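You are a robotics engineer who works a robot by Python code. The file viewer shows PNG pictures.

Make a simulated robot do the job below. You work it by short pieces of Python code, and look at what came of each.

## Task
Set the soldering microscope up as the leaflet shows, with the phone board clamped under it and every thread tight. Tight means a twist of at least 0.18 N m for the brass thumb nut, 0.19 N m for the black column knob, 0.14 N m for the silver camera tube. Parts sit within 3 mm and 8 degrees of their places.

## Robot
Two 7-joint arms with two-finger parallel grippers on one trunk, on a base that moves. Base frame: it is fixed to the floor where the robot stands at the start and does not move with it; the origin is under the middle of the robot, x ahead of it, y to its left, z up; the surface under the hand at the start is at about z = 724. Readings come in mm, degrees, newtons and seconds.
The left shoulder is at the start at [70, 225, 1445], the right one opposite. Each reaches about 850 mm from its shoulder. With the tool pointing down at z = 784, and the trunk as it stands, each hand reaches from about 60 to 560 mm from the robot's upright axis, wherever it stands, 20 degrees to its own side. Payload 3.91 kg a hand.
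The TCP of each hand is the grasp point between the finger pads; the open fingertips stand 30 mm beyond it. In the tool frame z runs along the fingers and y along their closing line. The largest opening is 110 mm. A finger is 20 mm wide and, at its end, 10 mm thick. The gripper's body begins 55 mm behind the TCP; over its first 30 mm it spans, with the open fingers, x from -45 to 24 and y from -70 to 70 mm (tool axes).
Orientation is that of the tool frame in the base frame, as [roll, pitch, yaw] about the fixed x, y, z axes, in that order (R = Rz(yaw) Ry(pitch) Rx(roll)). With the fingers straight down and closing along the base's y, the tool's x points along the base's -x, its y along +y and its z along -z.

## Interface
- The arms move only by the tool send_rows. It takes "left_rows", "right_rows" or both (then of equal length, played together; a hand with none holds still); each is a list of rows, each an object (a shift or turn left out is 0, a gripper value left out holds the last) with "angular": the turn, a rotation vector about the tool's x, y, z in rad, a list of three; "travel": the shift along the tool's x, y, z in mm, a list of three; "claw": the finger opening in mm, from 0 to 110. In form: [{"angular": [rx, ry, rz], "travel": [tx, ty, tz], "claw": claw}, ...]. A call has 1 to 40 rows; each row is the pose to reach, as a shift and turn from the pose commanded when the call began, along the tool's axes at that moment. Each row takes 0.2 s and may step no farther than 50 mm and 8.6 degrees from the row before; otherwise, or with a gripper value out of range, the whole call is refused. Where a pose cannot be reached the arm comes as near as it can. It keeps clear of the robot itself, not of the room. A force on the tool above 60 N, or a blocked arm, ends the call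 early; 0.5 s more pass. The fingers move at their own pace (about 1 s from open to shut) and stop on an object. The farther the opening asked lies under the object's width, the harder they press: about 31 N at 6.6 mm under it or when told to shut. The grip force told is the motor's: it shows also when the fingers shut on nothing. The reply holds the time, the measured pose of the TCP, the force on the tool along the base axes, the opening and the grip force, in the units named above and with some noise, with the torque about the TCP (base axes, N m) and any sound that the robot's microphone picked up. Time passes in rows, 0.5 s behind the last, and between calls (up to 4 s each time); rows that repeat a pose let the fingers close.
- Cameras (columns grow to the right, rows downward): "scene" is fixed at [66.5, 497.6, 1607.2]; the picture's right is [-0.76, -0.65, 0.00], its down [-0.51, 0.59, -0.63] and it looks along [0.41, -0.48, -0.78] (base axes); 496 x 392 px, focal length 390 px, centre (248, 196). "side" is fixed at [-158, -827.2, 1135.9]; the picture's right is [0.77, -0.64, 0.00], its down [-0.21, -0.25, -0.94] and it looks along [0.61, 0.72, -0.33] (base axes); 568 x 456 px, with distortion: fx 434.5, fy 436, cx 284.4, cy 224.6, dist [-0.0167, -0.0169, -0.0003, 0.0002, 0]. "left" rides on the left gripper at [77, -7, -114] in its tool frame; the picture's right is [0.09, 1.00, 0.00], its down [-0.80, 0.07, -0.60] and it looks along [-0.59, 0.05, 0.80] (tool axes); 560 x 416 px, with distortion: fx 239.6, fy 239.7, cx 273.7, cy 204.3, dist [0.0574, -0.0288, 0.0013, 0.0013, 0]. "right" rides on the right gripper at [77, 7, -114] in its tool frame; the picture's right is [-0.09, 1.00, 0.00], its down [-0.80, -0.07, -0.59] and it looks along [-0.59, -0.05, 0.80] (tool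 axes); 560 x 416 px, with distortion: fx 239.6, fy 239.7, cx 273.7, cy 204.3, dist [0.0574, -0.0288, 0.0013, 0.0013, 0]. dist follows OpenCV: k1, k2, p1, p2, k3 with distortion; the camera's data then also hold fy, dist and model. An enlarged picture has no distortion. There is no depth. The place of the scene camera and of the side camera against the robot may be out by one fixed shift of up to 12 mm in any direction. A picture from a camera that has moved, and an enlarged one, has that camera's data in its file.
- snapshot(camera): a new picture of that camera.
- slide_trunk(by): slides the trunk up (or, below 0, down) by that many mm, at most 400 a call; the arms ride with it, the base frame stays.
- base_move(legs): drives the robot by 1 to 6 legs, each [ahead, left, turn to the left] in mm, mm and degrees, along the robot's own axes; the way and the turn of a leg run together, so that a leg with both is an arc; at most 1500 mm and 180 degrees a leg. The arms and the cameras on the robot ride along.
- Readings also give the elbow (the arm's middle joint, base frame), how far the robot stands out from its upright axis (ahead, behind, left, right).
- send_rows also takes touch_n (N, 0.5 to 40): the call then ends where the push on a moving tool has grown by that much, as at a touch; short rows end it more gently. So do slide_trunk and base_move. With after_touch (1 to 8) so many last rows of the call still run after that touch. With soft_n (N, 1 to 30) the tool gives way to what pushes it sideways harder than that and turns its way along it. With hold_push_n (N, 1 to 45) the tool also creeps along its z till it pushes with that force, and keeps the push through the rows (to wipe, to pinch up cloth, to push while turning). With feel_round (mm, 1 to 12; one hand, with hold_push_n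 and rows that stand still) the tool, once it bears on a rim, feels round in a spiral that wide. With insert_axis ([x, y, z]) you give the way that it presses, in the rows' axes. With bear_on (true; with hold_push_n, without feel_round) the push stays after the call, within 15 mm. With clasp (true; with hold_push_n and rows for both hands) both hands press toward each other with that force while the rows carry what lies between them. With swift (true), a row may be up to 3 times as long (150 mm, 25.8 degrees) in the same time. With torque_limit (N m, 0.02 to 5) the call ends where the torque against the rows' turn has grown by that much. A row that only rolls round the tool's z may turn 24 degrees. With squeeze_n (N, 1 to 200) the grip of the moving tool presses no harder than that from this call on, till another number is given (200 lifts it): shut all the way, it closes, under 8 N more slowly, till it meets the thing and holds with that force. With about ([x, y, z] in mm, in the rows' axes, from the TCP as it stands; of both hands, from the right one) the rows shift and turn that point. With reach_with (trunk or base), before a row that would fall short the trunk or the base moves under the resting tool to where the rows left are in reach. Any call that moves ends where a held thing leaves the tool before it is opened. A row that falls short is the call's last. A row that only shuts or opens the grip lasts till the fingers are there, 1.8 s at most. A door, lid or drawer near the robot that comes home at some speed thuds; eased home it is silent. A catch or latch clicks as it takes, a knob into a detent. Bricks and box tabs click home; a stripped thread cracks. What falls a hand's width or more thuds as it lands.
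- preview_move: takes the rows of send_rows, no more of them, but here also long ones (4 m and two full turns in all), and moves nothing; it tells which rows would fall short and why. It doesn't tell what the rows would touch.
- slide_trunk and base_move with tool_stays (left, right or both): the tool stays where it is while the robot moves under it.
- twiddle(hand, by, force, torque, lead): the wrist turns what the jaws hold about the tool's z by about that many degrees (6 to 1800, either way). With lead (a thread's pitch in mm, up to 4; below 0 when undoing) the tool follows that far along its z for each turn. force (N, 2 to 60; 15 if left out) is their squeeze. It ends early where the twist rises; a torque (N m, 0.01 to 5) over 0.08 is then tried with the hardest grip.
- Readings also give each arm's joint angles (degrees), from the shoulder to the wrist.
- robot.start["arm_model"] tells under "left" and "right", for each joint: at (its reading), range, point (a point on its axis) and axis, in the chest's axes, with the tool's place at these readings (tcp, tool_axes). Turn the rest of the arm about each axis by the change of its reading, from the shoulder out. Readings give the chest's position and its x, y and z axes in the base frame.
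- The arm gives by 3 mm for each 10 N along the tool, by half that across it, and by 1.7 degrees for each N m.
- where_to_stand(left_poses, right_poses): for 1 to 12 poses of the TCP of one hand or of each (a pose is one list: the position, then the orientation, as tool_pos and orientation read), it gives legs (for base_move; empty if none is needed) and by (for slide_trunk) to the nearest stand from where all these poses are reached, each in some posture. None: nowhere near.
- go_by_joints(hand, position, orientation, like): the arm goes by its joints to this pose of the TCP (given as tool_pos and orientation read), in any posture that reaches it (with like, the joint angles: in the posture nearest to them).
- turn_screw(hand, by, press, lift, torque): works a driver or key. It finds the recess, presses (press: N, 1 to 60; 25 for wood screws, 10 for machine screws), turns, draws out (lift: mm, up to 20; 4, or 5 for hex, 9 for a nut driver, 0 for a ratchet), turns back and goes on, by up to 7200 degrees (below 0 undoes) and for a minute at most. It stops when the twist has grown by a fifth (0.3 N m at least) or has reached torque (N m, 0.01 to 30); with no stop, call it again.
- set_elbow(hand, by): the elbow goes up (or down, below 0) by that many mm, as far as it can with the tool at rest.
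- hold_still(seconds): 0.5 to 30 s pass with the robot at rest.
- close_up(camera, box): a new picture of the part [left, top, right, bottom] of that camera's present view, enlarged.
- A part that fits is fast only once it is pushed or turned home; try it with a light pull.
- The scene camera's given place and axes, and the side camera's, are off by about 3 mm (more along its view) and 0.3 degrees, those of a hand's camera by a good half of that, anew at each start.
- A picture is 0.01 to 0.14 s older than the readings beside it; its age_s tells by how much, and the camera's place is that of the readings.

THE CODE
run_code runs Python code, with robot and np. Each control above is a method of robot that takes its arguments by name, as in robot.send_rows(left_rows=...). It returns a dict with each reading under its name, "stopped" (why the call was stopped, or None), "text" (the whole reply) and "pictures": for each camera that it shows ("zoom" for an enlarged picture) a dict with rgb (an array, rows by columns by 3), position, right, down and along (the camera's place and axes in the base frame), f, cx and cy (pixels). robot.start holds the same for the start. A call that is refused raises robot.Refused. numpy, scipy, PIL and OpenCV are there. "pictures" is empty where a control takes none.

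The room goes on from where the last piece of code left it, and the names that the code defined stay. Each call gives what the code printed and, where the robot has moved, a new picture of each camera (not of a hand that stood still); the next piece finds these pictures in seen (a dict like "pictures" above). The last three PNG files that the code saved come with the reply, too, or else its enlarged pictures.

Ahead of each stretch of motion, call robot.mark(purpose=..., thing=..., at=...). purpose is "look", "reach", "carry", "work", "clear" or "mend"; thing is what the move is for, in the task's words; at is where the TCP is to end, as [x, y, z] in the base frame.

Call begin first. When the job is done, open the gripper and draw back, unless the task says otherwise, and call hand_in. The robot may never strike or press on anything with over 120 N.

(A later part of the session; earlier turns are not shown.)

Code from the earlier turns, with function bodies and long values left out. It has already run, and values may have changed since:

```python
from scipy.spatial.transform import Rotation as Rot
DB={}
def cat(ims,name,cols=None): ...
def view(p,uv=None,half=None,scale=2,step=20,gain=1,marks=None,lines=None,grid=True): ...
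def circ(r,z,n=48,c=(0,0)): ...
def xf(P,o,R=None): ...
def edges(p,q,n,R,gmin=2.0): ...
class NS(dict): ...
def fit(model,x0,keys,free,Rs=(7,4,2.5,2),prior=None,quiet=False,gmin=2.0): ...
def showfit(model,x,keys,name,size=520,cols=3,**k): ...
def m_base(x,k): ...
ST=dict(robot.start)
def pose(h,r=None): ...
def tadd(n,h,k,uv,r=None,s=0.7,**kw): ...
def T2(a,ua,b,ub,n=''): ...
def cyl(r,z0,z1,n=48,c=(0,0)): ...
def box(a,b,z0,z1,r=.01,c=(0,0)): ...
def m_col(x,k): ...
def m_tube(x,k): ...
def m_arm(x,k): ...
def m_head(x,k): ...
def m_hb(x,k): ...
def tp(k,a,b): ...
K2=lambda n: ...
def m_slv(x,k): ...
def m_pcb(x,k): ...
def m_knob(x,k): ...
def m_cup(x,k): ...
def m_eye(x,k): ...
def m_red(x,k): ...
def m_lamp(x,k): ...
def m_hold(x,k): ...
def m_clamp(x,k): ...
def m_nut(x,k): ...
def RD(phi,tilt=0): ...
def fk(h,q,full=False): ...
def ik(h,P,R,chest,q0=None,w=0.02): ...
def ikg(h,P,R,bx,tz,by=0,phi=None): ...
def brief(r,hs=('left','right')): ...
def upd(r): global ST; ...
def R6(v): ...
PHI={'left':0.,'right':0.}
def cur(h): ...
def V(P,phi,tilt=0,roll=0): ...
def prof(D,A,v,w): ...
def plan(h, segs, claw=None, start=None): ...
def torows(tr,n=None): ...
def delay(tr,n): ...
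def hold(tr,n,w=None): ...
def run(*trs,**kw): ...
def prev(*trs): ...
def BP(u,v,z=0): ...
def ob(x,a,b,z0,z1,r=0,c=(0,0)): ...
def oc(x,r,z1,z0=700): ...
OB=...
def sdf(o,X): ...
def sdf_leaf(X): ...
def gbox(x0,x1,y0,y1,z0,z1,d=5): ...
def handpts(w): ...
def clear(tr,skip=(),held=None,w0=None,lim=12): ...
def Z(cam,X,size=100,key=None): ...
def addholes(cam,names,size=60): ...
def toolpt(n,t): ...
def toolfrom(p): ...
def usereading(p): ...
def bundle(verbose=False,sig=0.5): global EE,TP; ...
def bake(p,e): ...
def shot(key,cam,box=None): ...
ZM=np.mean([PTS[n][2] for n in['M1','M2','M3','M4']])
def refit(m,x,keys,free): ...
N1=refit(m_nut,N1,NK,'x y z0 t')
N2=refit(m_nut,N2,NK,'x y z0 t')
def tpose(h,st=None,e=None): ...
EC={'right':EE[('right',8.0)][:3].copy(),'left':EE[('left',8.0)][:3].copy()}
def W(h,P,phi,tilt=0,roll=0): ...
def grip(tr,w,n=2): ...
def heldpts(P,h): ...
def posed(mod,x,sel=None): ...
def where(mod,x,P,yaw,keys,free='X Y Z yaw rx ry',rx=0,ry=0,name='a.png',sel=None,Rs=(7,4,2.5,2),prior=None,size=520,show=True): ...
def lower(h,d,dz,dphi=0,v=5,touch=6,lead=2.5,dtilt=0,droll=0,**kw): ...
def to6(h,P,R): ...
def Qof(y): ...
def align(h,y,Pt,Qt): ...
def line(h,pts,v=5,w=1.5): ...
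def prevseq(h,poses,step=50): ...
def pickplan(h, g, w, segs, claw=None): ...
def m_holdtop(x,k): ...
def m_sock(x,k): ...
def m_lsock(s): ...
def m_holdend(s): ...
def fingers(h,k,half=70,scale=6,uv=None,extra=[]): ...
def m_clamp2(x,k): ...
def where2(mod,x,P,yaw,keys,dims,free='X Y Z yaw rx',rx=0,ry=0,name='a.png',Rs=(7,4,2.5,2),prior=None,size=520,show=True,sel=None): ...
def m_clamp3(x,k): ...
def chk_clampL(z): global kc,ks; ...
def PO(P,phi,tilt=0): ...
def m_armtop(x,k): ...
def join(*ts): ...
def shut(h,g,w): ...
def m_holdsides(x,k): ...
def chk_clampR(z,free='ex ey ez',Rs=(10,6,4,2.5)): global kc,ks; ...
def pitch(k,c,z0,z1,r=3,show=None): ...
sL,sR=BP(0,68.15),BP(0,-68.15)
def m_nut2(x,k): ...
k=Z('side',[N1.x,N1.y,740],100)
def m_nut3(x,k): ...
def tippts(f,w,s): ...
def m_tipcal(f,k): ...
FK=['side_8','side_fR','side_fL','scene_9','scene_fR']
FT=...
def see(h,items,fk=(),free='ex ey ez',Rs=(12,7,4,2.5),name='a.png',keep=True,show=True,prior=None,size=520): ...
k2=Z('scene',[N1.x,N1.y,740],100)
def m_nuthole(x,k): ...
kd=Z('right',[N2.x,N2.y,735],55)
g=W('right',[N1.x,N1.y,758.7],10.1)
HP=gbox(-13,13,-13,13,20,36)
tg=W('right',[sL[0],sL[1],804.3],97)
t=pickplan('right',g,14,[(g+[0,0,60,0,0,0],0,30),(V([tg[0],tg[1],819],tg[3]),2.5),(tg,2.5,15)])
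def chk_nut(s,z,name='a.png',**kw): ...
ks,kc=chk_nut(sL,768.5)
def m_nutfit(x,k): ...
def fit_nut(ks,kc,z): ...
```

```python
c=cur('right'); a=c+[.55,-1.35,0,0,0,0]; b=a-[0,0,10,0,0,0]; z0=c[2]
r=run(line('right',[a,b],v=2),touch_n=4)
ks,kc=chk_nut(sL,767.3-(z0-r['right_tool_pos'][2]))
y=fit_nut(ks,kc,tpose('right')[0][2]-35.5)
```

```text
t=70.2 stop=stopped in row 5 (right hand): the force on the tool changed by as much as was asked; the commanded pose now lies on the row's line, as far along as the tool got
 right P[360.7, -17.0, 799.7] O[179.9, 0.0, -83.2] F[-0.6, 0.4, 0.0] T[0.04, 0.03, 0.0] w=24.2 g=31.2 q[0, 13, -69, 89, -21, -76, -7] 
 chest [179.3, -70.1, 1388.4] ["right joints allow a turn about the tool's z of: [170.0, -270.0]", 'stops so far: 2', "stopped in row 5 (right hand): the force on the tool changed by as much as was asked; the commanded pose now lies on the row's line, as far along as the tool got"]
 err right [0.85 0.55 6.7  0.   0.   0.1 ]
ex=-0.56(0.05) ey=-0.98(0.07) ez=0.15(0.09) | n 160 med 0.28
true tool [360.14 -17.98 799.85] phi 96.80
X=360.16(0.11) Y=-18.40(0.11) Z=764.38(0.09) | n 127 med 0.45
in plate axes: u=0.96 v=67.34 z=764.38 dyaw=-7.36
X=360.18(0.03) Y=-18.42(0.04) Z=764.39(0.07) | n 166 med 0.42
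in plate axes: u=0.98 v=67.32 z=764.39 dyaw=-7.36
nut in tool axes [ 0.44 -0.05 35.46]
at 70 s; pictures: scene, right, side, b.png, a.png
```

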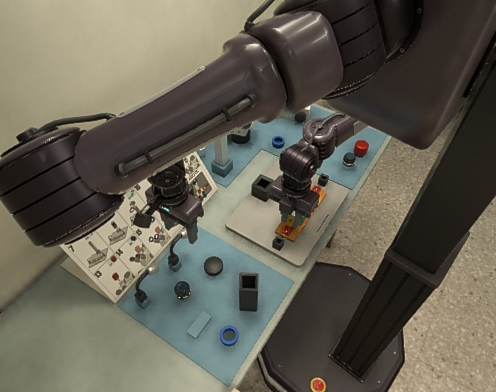

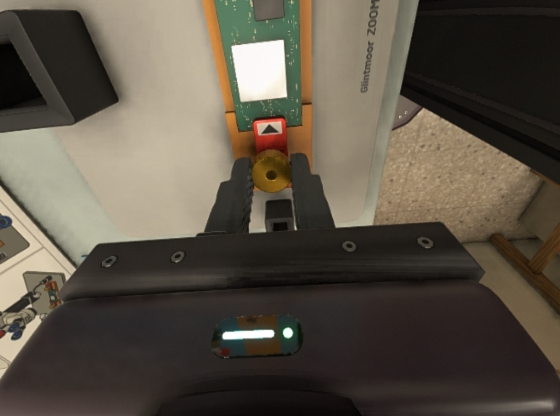

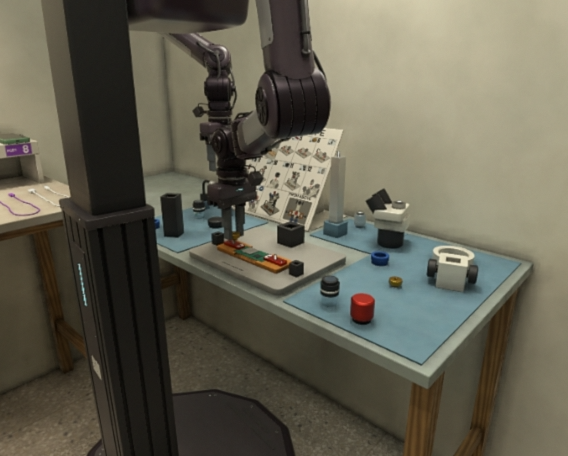

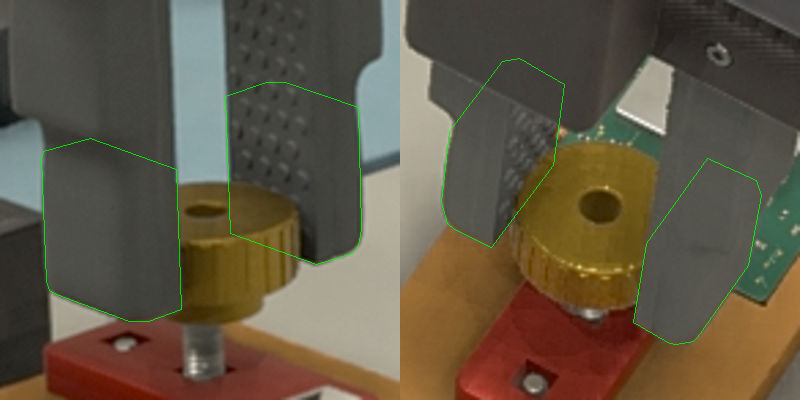

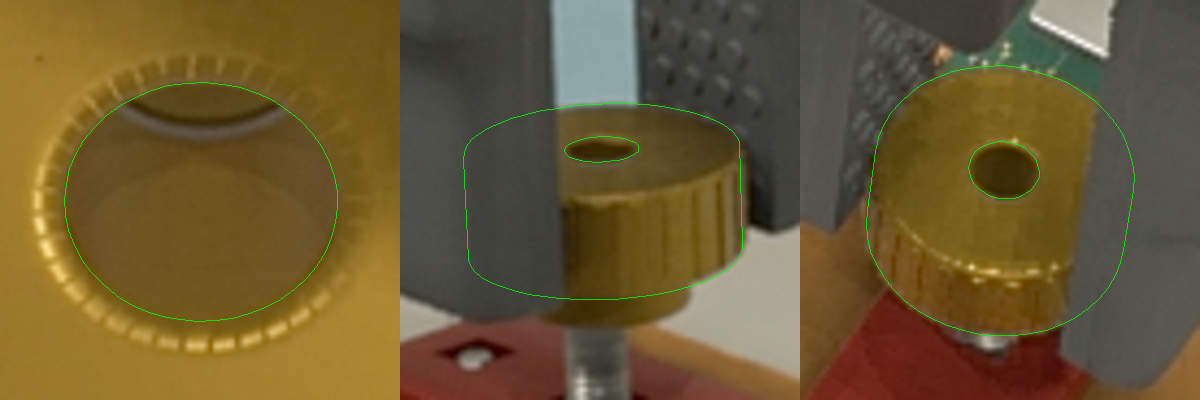

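```python
robot.mark(purpose='work',thing='brass thumb nut (left)',at=[sL[0],sL[1],790])
c=cur('right'); a=c+[-.8,.5,0,0,0,0]; z0=c[2]
X=[c,a,a]+[a+[0,0,0,-d,0,0] for d in(10,28,48,68,88,108,120)]
r=run(dict(h='right',X=np.array(X),W=[None]*(len(X)-1)),hold_push_n=4)
ks,kc=chk_nut(sL,764.4-(z0-r['right_tool_pos'][2]))
y=fit_nut(ks,kc,tpose('right')[0][2]-35.5)
```

```text
t=72.5 stop=None
 right P[359.0, -18.3, 793.4] O[180.0, 0.0, 156.2] F[-4.8, 0.6, 2.4] T[-0.03, 0.15, 0.09] w=24.2 g=31.0 q[-14, 4, -63, 86, 36, -72, 51] 
 chest [177.9, -69.6, 1388.5] ["right joints allow a turn about the tool's z of: [50.0, -360.0]", 'stops so far: 2']
 err right [-0.9 -1.8 -6.3 -0.6 -0.  -0.1]
ex=0.65(0.06) ey=0.31(0.07) ez=0.30(0.09) | n 141 med 0.37
true tool [359.65 -17.99 793.7 ] phi -23.80
X=358.85(0.09) Y=-17.74(0.10) Z=758.20(0.11) | n 87 med 0.29
in plate axes: u=-0.25 v=68.17 z=758.20 dyaw=-7.36
X=358.91(0.07) Y=-17.67(0.05) Z=758.44(0.14) | n 150 med 0.35
in plate axes: u=-0.19 v=68.23 z=758.44 dyaw=-7.36
nut in tool axes [ 0.81 -0.01 35.26]
at 72 s; pictures: scene, right, side, b.png, a.png
```

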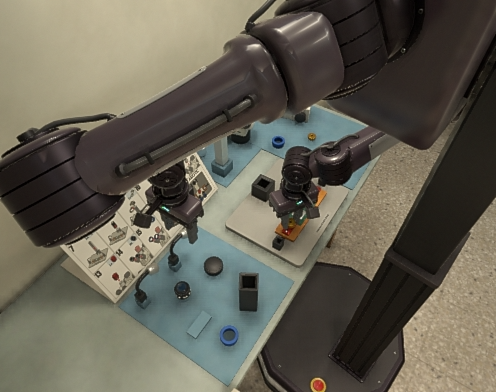

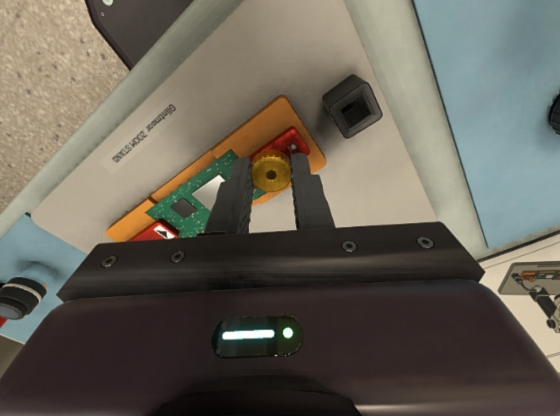

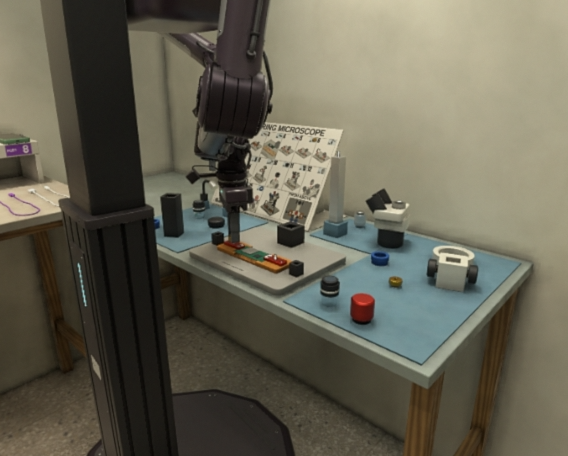

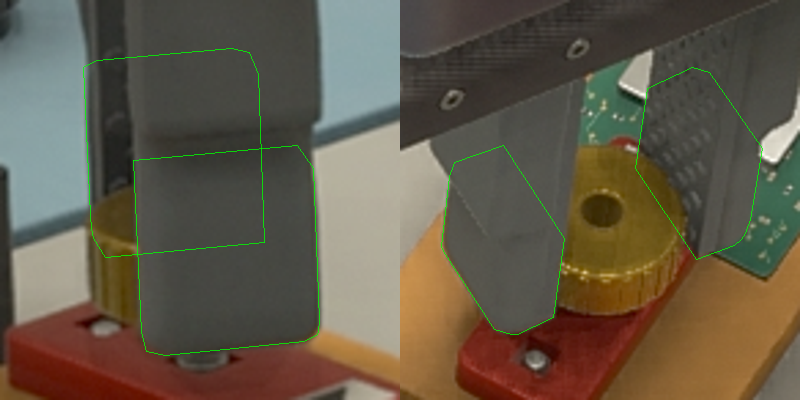

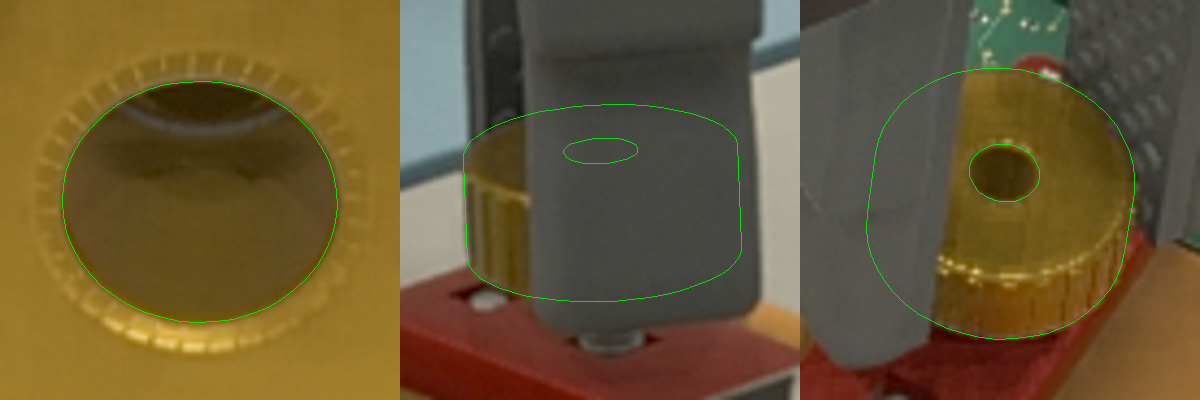

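```python
c=cur('right')
r=run(line('right',[c+[-1.0,.2,0,0,0,0]]))
r=upd(robot.twiddle(hand='right',by=1800,force=15,torque=0.25,lead=1.0)); brief(r,['right'])
PHI['right']=0.; PHI['right']=cur('right')[3]
```

```text
t=72.7 stop=None
 right P[359.0, -18.3, 793.4] O[179.9, 0.0, 156.1] F[-1.1, -0.2, 3.4] T[-0.12, 0.14, 0.03] w=24.2 g=30.6 q[-14, 4, -63, 86, 36, -72, 51] 
 chest [178.0, -69.7, 1388.5] ["right joints allow a turn about the tool's z of: [50.0, -360.0]", 'stops so far: 2']
 err right [ 1.  -0.2  0.  -0.1  0.   0.1]
t=131.9 stop=None
 right P[361.2, -18.3, 791.8] O[-179.5, 0.3, 125.3] F[0.4, 0.2, -0.7] T[-0.02, 0.01, 0.02] w=38.6 g=0.1 q[-18, -2, -58, 83, 48, -68, 65] 
 chest [176.8, -70.8, 1390.5] ['stops so far: 2', 'fingers rolled: 930.0', 'strokes: 6']
at 132 s; pictures: scene, right, side
```

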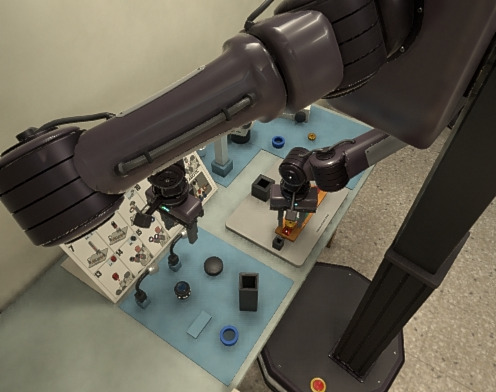

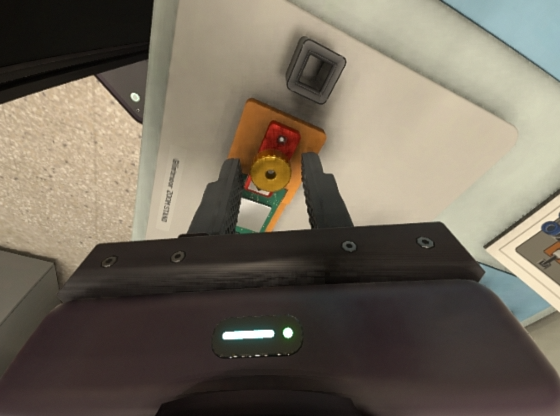

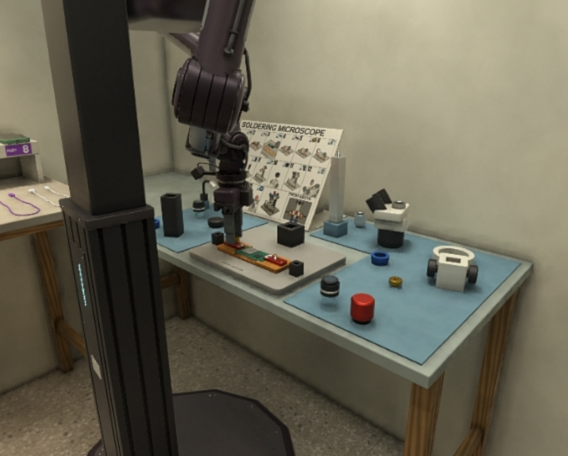

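```python
print({k:v for k,v in r.items() if not k.startswith(('left','right','chest','pictures','text'))})
ks,kc=chk_nut(sL,755.7)
y=fit_nut(ks,kc,755.7)
view(DB[ks[0]],(284,230),70,6,grid=False,gain=1.4).save('b.png')
```

```text
{'stopped': None, 'time': 131.9, 'trunk travel left (down, up)': [-885.0, 55.0], 'robot x, y, heading': [175.1, -69.6, -0.0], 'stands out': [391.0, 265.0, 573.0, 286.0], 'stops so far': 2, 'fingers rolled': 930.0, 'strokes': 6}
ex=-1.23(0.07) ey=0.53(0.10) ez=-0.08(0.10) | n 150 med 0.43
true tool [359.97 -17.77 791.72] phi -54.70
X=359.16(0.13) Y=-17.69(0.10) Z=755.54(0.09) | n 110 med 0.43
in plate axes: u=0.05 v=68.17 z=755.54 dyaw=-7.36
X=359.11(0.04) Y=-17.73(0.05) Z=755.61(0.08) | n 169 med 0.49
in plate axes: u=0.00 v=68.14 z=755.61 dyaw=-7.36
nut in tool axes [ 0.71 -0.37 36.11]
at 132 s; pictures: a.png, b.png
```

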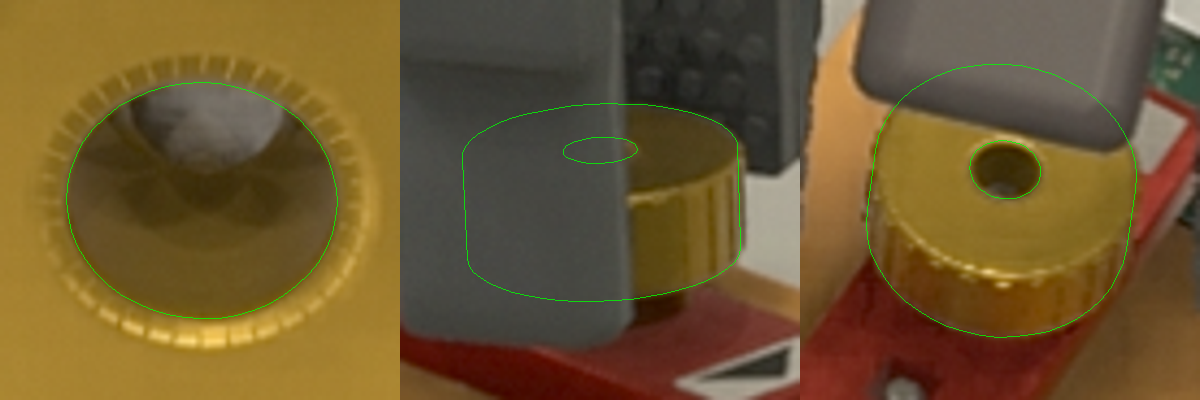

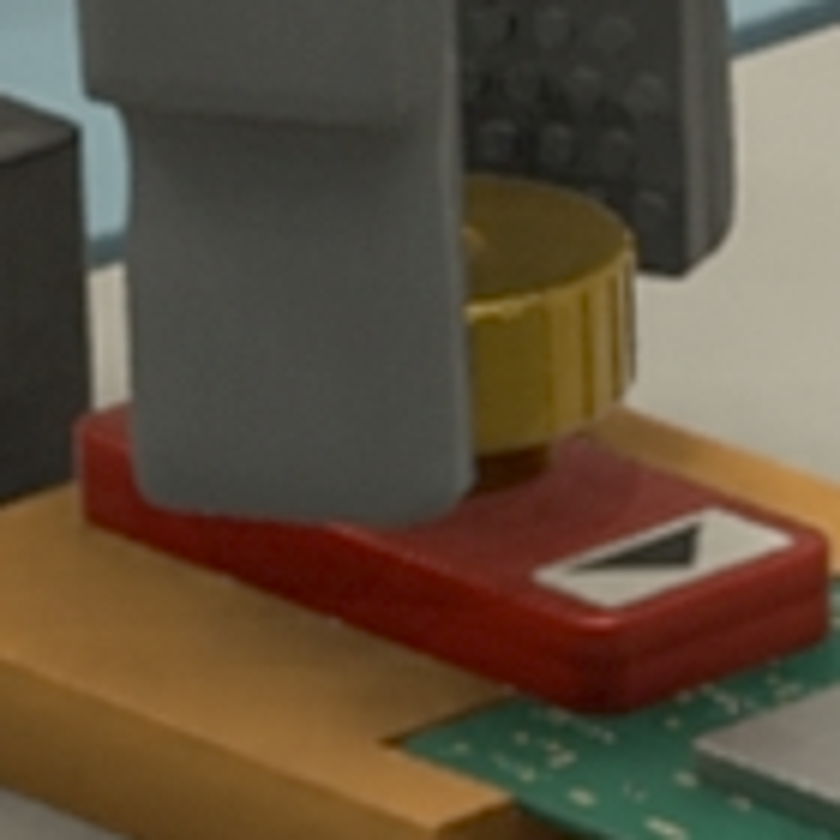

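```python
r=upd(robot.twiddle(hand='right',by=900,force=15,torque=0.25,lead=1.0)); brief(r,['right'])
PHI['right']=0.; PHI['right']=cur('right')[3]
ks,kc=chk_nut(sL,754.7)
y=fit_nut(ks,kc,754.7)
```

```text
t=191.1 stop=None
 right P[358.5, -18.6, 791.3] O[-179.3, -0.7, -133.4] F[0.2, -0.8, -0.5] T[0.0, -0.01, -0.01] w=38.9 g=0.1 q[3, 12, -72, 86, -25, -75, 50] 
 chest [178.3, -70.6, 1390.3] ['stops so far: 2', 'fingers rolled: 570.0', 'strokes: 6']
ex=-0.21(0.06) ey=0.63(0.08) ez=-0.08(0.09) | n 148 med 0.29
true tool [358.29 -17.97 791.22] phi 46.60
X=359.06(0.11) Y=-17.64(0.09) Z=754.07(0.06) | n 132 med 0.36
in plate axes: u=-0.04 v=68.24 z=754.07 dyaw=-7.36
X=359.26(0.04) Y=-17.64(0.03) Z=754.05(0.06) | n 192 med 0.31
in plate axes: u=0.17 v=68.21 z=754.05 dyaw=-7.36
nut in tool axes [-1.36 -0.03 37.16]
at 191 s; pictures: scene, right, side, b.png, a.png
```

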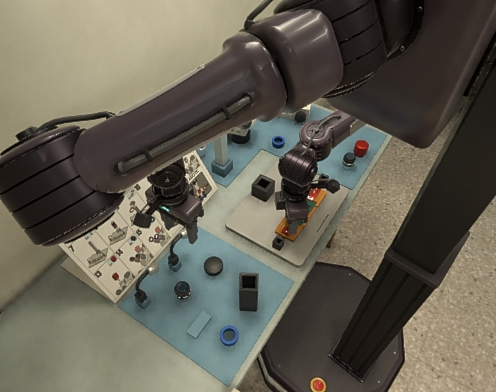

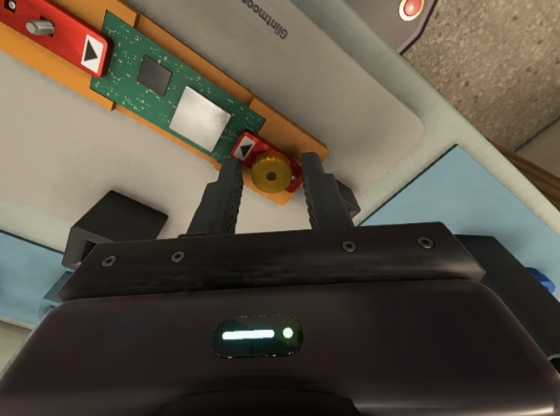

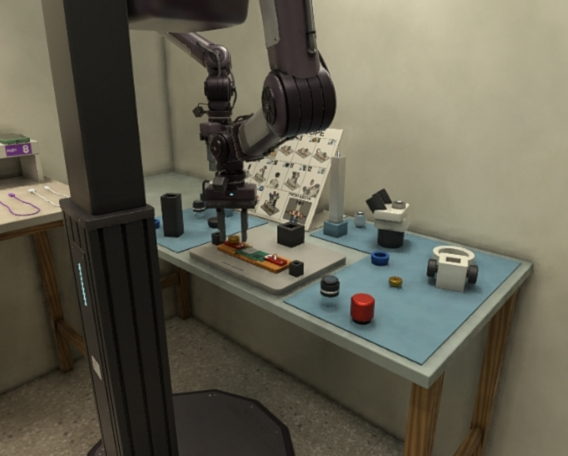

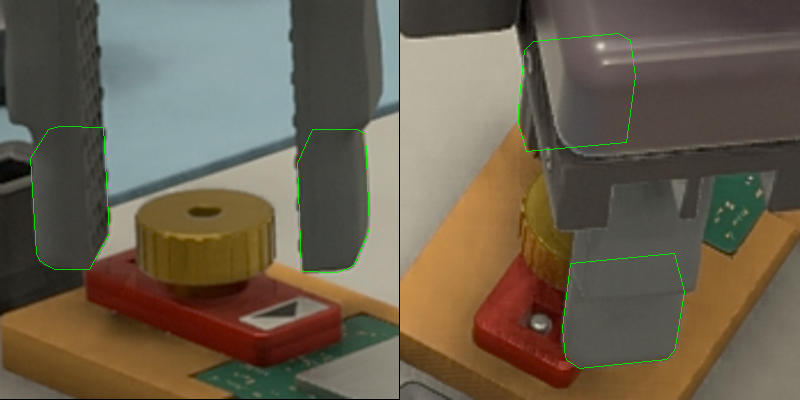

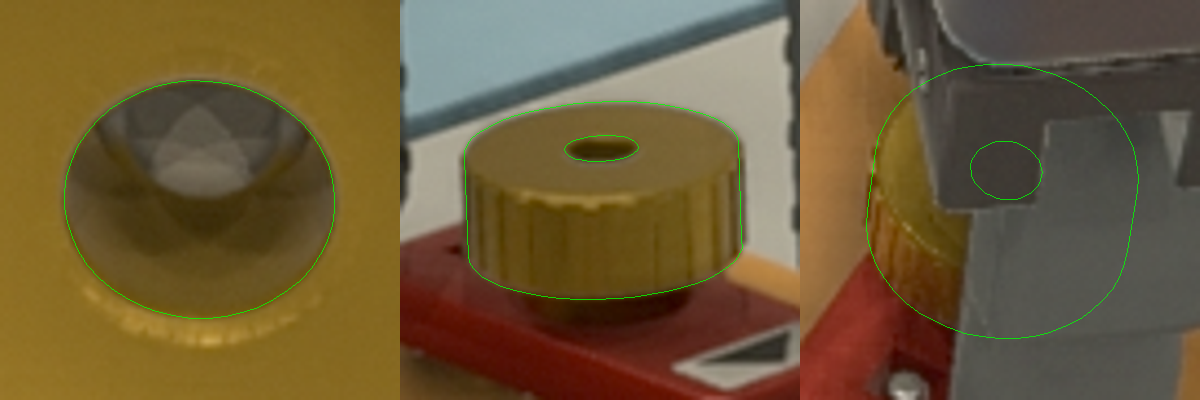

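```python
r=upd(robot.twiddle(hand='right',by=360,force=20,torque=0.25,lead=1.0)); brief(r,['right'])
PHI['right']=0.; PHI['right']=cur('right')[3]
ks,kc=chk_nut(sL,754)
y=fit_nut(ks,kc,754)
```

```text
t=220.2 stop=the twist at the wrist rose to the torque asked for
 right P[360.9, -17.1, 791.9] O[-179.6, -1.3, -153.4] F[-0.3, 1.1, 0.1] T[0.0, 0.0, 0.03] w=39.3 g=0.1 q[2, 12, -70, 86, -26, -75, 69] 
 chest [178.3, -70.6, 1389.8] ['stops so far: 2', 'fingers rolled: 190.0', 'strokes: 4', 'stopped: the twist at the wrist rose to the torque asked for']
ex=-1.59(0.10) ey=-0.20(0.12) ez=-0.45(0.09) | n 135 med 0.31
true tool [359.31 -17.3  791.45] phi 26.60
X=359.60(0.11) Y=-16.33(0.13) Z=753.57(0.08) | n 125 med 0.39
in plate axes: u=0.67 v=69.47 z=753.57 dyaw=-7.36
X=359.42(0.06) Y=-16.84(0.05) Z=753.76(0.07) | n 152 med 0.47
in plate axes: u=0.42 v=68.99 z=753.76 dyaw=-7.36
nut in tool axes [-1.16  0.63 37.67]
at 220 s; pictures: scene, right, side, b.png, a.png
```

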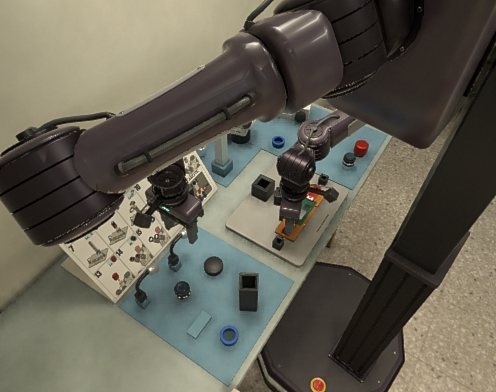

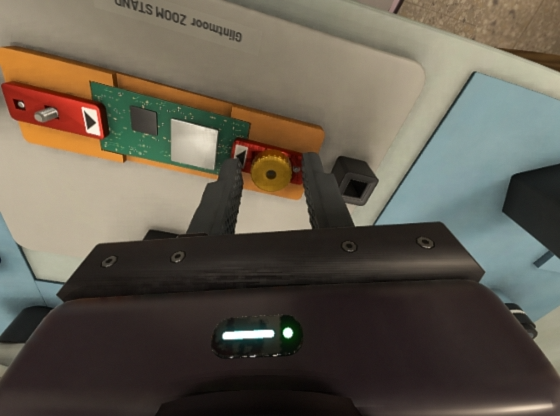

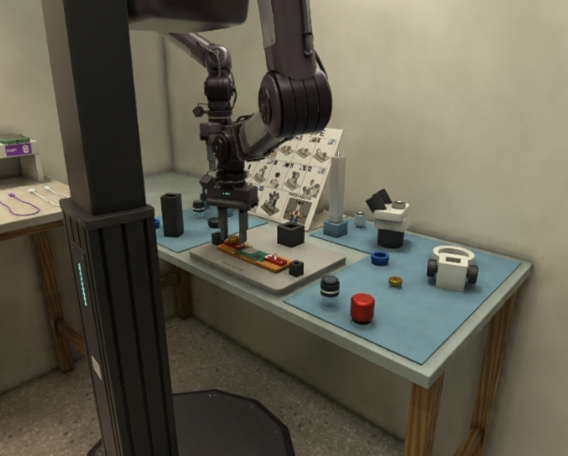

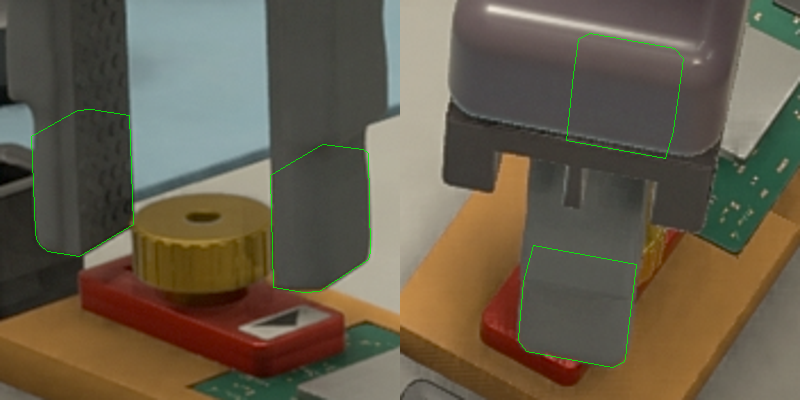

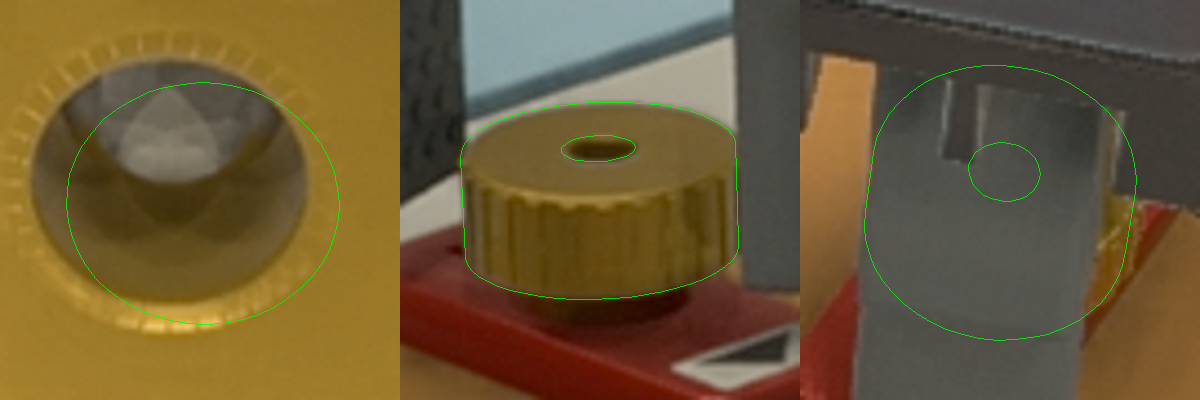

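```python
def still(h,n=4,**kw):
    c=cur(h); return run(dict(h=h,X=np.array([c]*(n+1)),W=[None]*n),**kw)
c=cur('right'); EC['right']=np.array([-1.3,-.3,-.45])
g=W('right',[sL[0],sL[1],790.2],c[3])
r=run(dict(h='right',X=np.array([c,g,g,g,g,g]),W=[None,None,10,None,None]))
def nip(h,lim,deg=24,step=2):
    c=cur(h); X=[c]+[c+[0,0,0,-d,0,0] for d in np.arange(step,deg+.1,step)]
    r=run(dict(h=h,X=np.array(X),W=[None]*(len(X)-1)),torque_limit=lim)
    print('turned',c[3]-cur(h)[3],'Tz',r[h+'_torque'][2]); return r
r=nip('right',0.27)
```

```text
t=222.1 stop=None
 right P[358.8, -17.9, 790.1] O[-179.8, 0.2, -153.5] F[1.3, 0.0, 0.1] T[0.07, 0.06, -0.02] w=24.5 g=31.0 q[3, 13, -72, 86, -25, -74, 70] 
 chest [178.3, -70.6, 1389.8] ["right joints allow a turn about the tool's z of: [180.0, -270.0]", 'stops so far: 2']
 err right [-1.61 -0.48 -0.55 -0.1   0.2  -0.2 ]
t=223.0 stop=stopped in row 3 (right hand): the torque grew by the amount asked; the commanded pose is now the measured one
 right P[358.8, -17.8, 790.1] O[-179.8, 0.3, -154.8] F[-0.2, -0.5, 2.0] T[0.08, -0.02, -0.1] w=24.5 g=31.2 q[3, 13, -72, 86, -24, -74, 70] 
 chest [178.2, -70.7, 1389.8] ["right joints allow a turn about the tool's z of: [180.0, -270.0]", 'stops so far: 2', 'stopped in row 3 (right hand): the torque grew by the amount asked; the commanded pose is now the measured one']
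 err right [ 0.   0.1  0.  22.7  0.1  0. ]
turned 1.3000000000000114 Tz -0.1
at 223 s; pictures: scene, right, side
```

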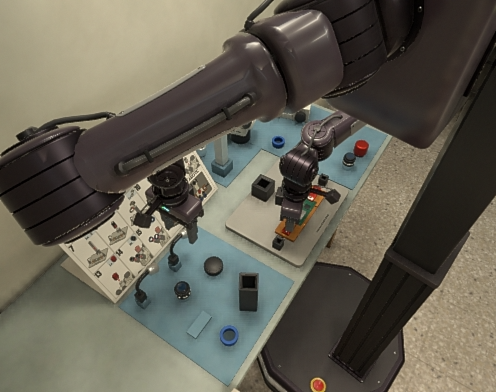

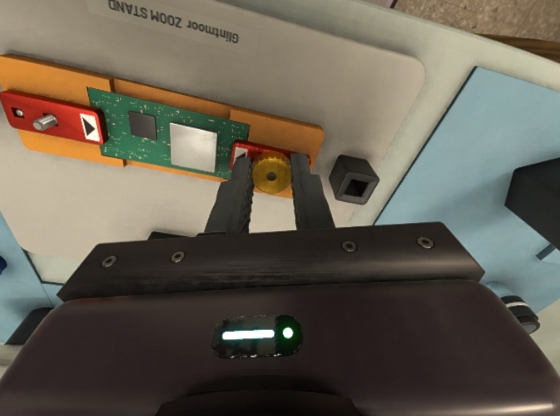

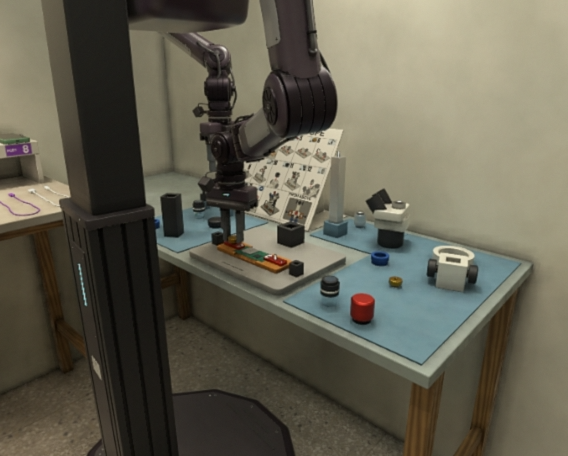

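```python
OB['n1']=(sL[0],sL[1],0,26,26,700,770,13)
EC['right']=np.array([0,0,-.7])
c=cur('right'); g=W('right',[N2.x,N2.y,758.6],25)
t=plan('right',[(V(c[:3]+[0,0,34],c[3]),0,25),(V([g[0],g[1],820],g[3]),1.5),(g,2.5,22)])
t=grip(t,43,1); clear(t,skip=['holder','base','clB','studL'],w0=43)
robot.mark(purpose='reach',thing='brass thumb nut (right)',at=list(g[:3]))
r=run(t)
kc=Z('right',[N2.x,N2.y,735],55); fk=[Z('side',[N2.x,N2.y,740],100),Z('scene',[N2.x,N2.y,740],100)]
_=see('right',[(m_nuthole,N2,[kc])],fk=fk,size=400)
```

```text
clear right 17 rows {'pinL': (5.6, 1), 'n1': (9.5, 2), 'n2': (9.1, 17), 'table': (6.4, 17)}
t=227.4 stop=None
 right P[525.4, -361.4, 758.1] O[180.0, -0.3, -154.7] F[0.4, 0.3, -0.5] T[-0.01, 0.02, -0.03] w=43.2 g=0.1 q[-3, 32, -20, 76, -48, -51, 41] 
 chest [179.2, -71.7, 1390.1] ["right joints allow a turn about the tool's z of: [200.0, -280.0]", 'stops so far: 2']
 err right [ 1.24 -0.41 -1.2   0.3  -0.3   0.  ]
ex=-0.05(0.12) ey=-0.13(0.09) ez=-1.27(0.12) | n 146 med 0.40
ex=-0.11(0.07) ey=-0.12(0.05) ez=-1.87(0.13) | n 210 med 0.49
true tool [ 525.29 -361.52  756.23] phi 25.30
at 227 s; pictures: scene, right, side, a.png
```

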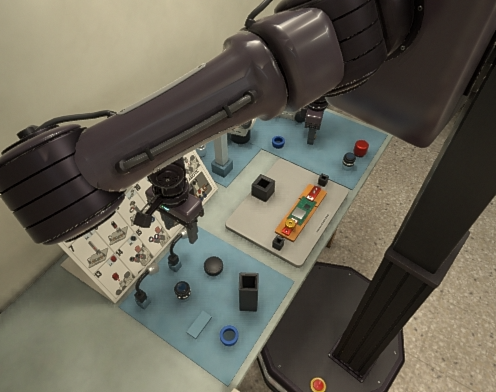

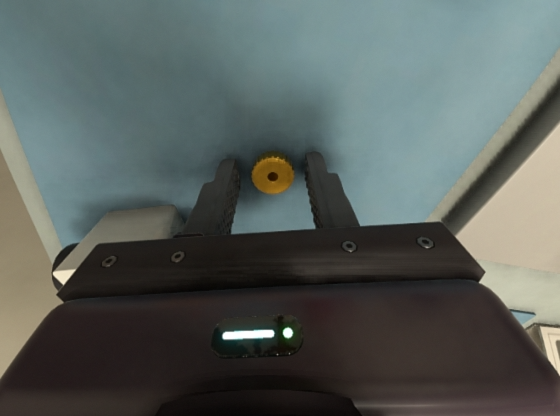

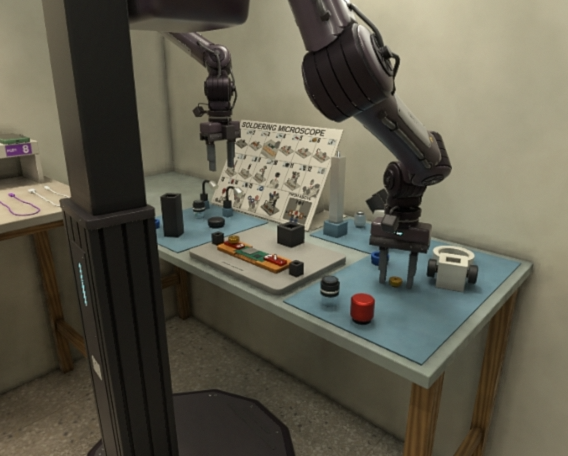

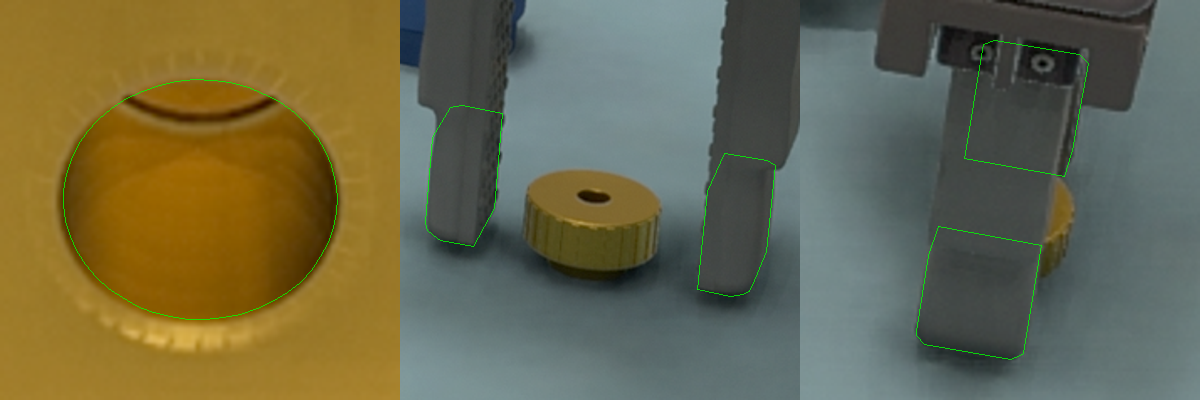

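```python
EC['right'][2]=-1.5
g=W('right',[N2.x,N2.y,757.6],25.3)
EC['right']=np.array([-.3,0,-.5])
tg=W('right',[sR[0],sR[1],757.6-ZM+768.7],110)
t=pickplan('right',g,14,[(g+[0,0,58,0,0,0],0,30),(V([tg[0],tg[1],818],tg[3]),2.5),(tg,2.5,15)])
clear(t,skip=['n2','table'],held=HP,w0=26)
robot.mark(purpose='carry',thing='brass thumb nut (right)',at=[sR[0],sR[1],800])
r=run(t)
ks,kc=chk_nut(sR,768.5)
y=fit_nut(ks,kc,tpose('right')[0][2]-34.6); print(sR)
```

```text
clear right 17 rows {'held:studR': (2.0, 17), 'studR': (8.9, 17)}
t=231.7 stop=None
 right P[378.1, -150.3, 807.1] O[179.9, 0.0, -70.0] F[0.6, 0.0, -0.6] T[-0.02, -0.02, -0.03] w=24.7 g=30.9 q[3, 34, -64, 102, -44, -65, -1] 
 chest [177.8, -70.6, 1391.4] ["right joints allow a turn about the tool's z of: [240.0, -240.0]", 'stops so far: 2']
 err right [ 1.23  2.6   3.13  0.   -0.    0.1 ]
ex=-1.00(0.06) ey=-1.06(0.08) ez=-0.62(0.07) | n 151 med 0.33
true tool [ 377.1  -151.36  806.48] phi 110.00
X=376.73(0.11) Y=-150.19(0.10) Z=771.56(0.07) | n 113 med 0.35
in plate axes: u=0.51 v=-65.48 z=771.56 dyaw=-7.36
X=376.68(0.03) Y=-150.14(0.04) Z=771.60(0.06) | n 163 med 0.39
in plate axes: u=0.47 v=-65.42 z=771.60 dyaw=-7.36
nut in tool axes [-1.29 -0.09 34.88]
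[ 376.57 -152.9     0.  ]
at 232 s; pictures: scene, right, side, b.png, a.png
```

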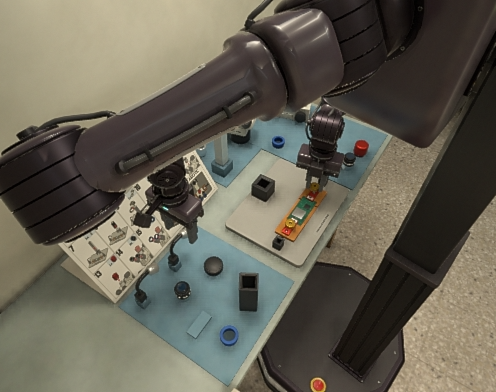

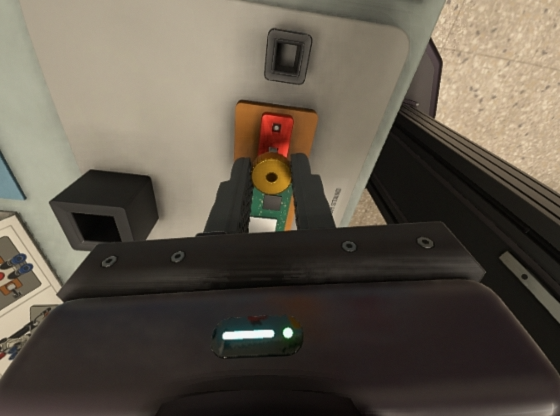

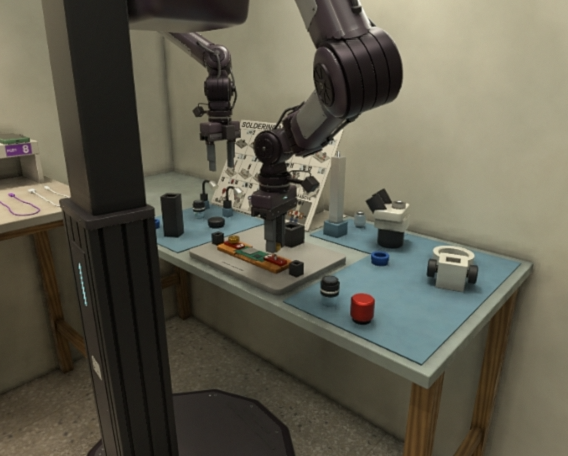

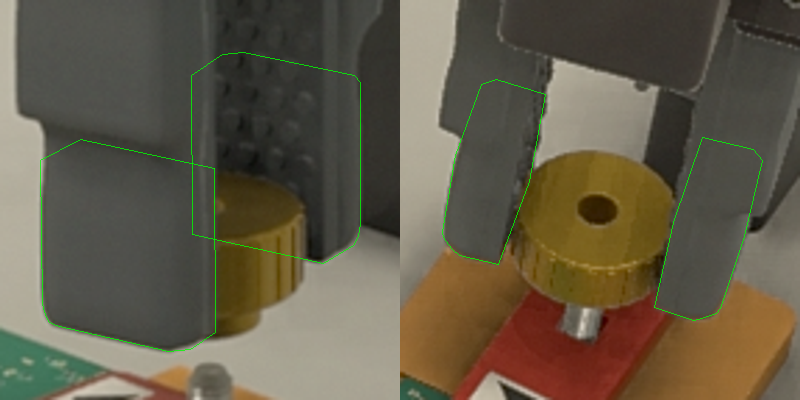

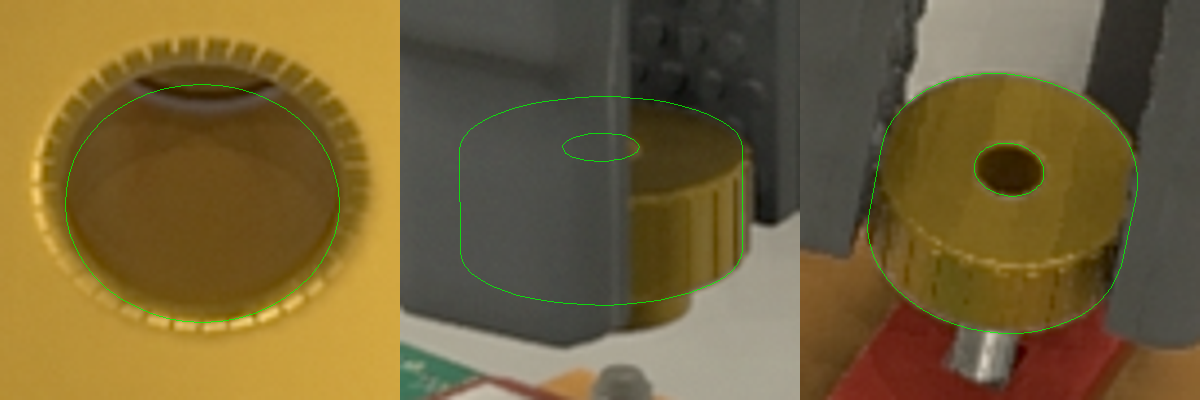

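```python
c=cur('right'); a=c+[sR[0]-y.X,sR[1]-y.Y,-3,0,0,0]; b=a-[0,0,2.6,0,0,0]
r=run(line('right',[a,b],v=4.2))
ks,kc=chk_nut(sR,766)
y=fit_nut(ks,kc,tpose('right')[0][2]-34.8); print(sR)
```

```text
t=232.6 stop=None
 right P[377.5, -152.8, 800.7] O[-180.0, 0.0, -70.1] F[-0.6, 0.5, -0.2] T[-0.01, -0.04, 0.02] w=24.7 g=31.0 q[4, 34, -66, 101, -42, -64, -2] 
 chest [177.9, -70.4, 1391.4] ["right joints allow a turn about the tool's z of: [240.0, -240.0]", 'stops so far: 2']
 err right [-0.49  0.26 -0.8  -0.1  -0.   -0.1 ]
ex=-0.40(0.06) ey=-0.99(0.07) ez=-0.52(0.08) | n 149 med 0.28
true tool [ 377.1  -153.79  800.18] phi 109.90
X=376.90(0.10) Y=-152.66(0.09) Z=765.17(0.08) | n 119 med 0.42
in plate axes: u=0.36 v=-67.96 z=765.17 dyaw=-7.36
X=377.04(0.04) Y=-152.65(0.05) Z=765.12(0.06) | n 152 med 0.51
in plate axes: u=0.50 v=-67.96 z=765.12 dyaw=-7.36
nut in tool axes [-1.09 -0.34 35.06]
[ 376.57 -152.9     0.  ]
at 233 s; pictures: scene, right, side, b.png, a.png
```

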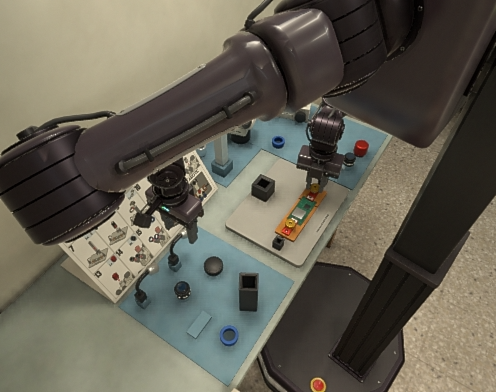

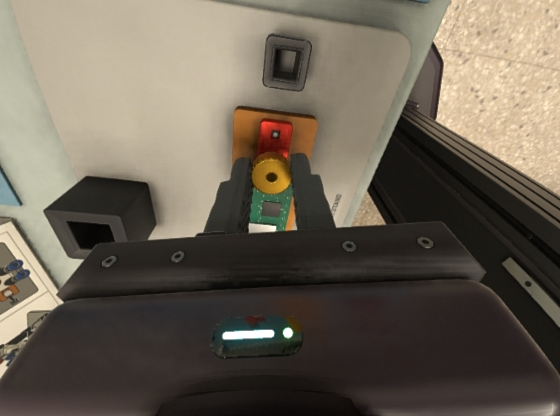

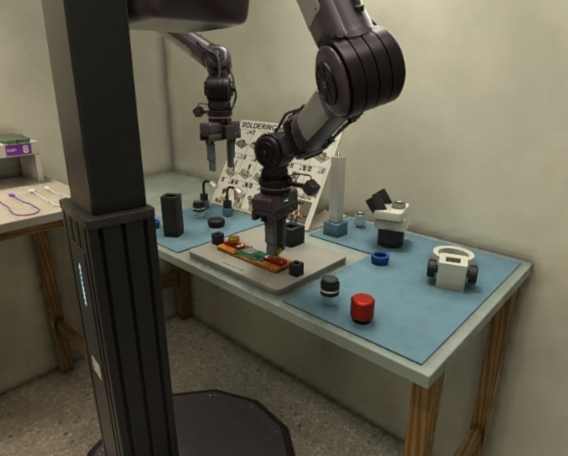

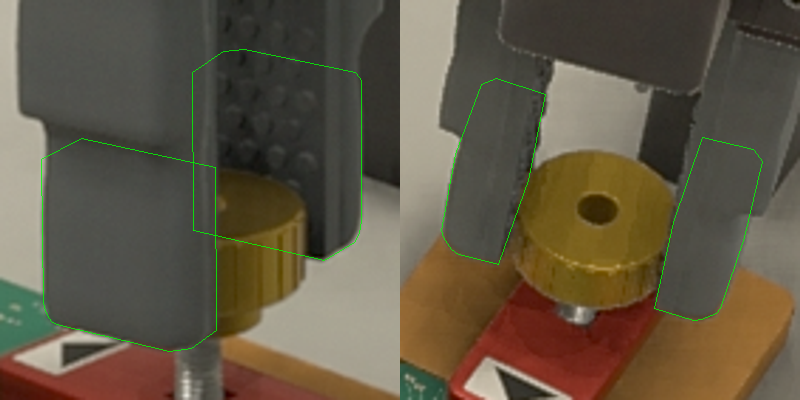

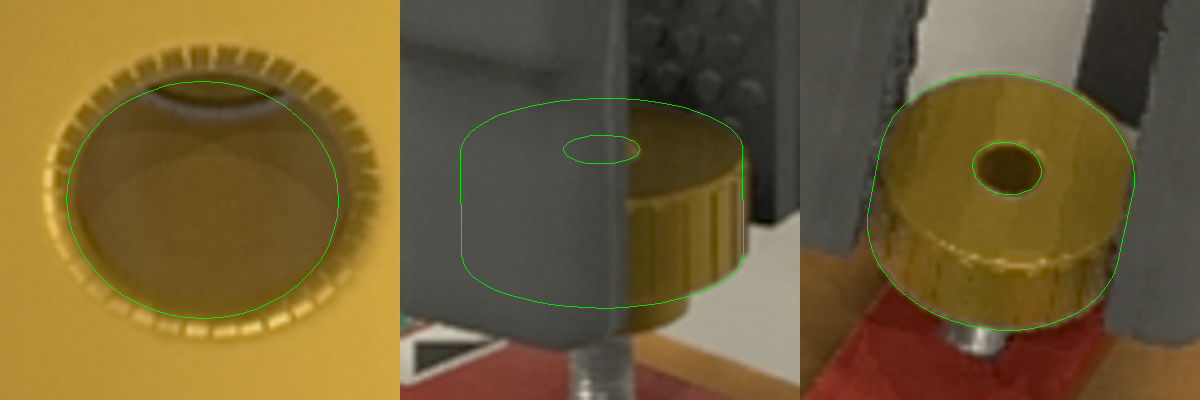

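```python
def startthread(h,off,d,deg,push=4,pre=3):
    c=cur(h); ax=c[:3]+R6(c)@np.r_[off,0]+np.r_[d,0]; X=[c]
    angs=[0]*pre+list(np.linspace(0,deg,int(np.ceil(deg/8.3))+1)[1:])
    for a in angs:
        x=c+[0,0,0,-a,0,0]; x[:3]=ax-R6(x)@np.r_[off,0]; X.append(x)
    return run(dict(h=h,X=np.array(X),W=[None]*(len(X)-1)),hold_push_n=push)
robot.mark(purpose='work',thing='brass thumb nut (right)',at=[sR[0],sR[1],790])
r=startthread('right',[-1.1,0],[-.3,-.2],125)
ks,kc=chk_nut(sR,758.3)
y=fit_nut(ks,kc,tpose('right')[0][2]-34.8); print(sR)
```

```text
t=236.8 stop=None
 right P[375.5, -152.1, 793.5] O[179.9, 0.3, 164.6] F[0.9, 1.3, 3.3] T[0.02, -0.02, 0.03] w=24.7 g=31.3 q[-24, 21, -42, 102, 6, -70, 56] 
 chest [177.2, -68.4, 1390.8] ["right joints allow a turn about the tool's z of: [100.0, -360.0]", 'stops so far: 2']
 err right [-0.26 -0.42 -7.2  -0.3   0.3   0.1 ]
ex=-0.14(0.05) ey=-0.53(0.06) ez=-0.24(0.07) | n 150 med 0.21
true tool [ 375.36 -152.63  793.26] phi -15.40
X=376.24(0.09) Y=-152.99(0.11) Z=757.94(0.10) | n 88 med 0.35
in plate axes: u=-0.34 v=-68.19 z=757.94 dyaw=-7.36
X=376.29(0.08) Y=-152.81(0.04) Z=758.45(0.15) | n 149 med 0.35
in plate axes: u=-0.27 v=-68.03 z=758.45 dyaw=-7.36
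nut in tool axes [-0.77  0.01 34.82]
[ 376.57 -152.9     0.  ]
at 237 s; pictures: scene, right, side, b.png, a.png
```

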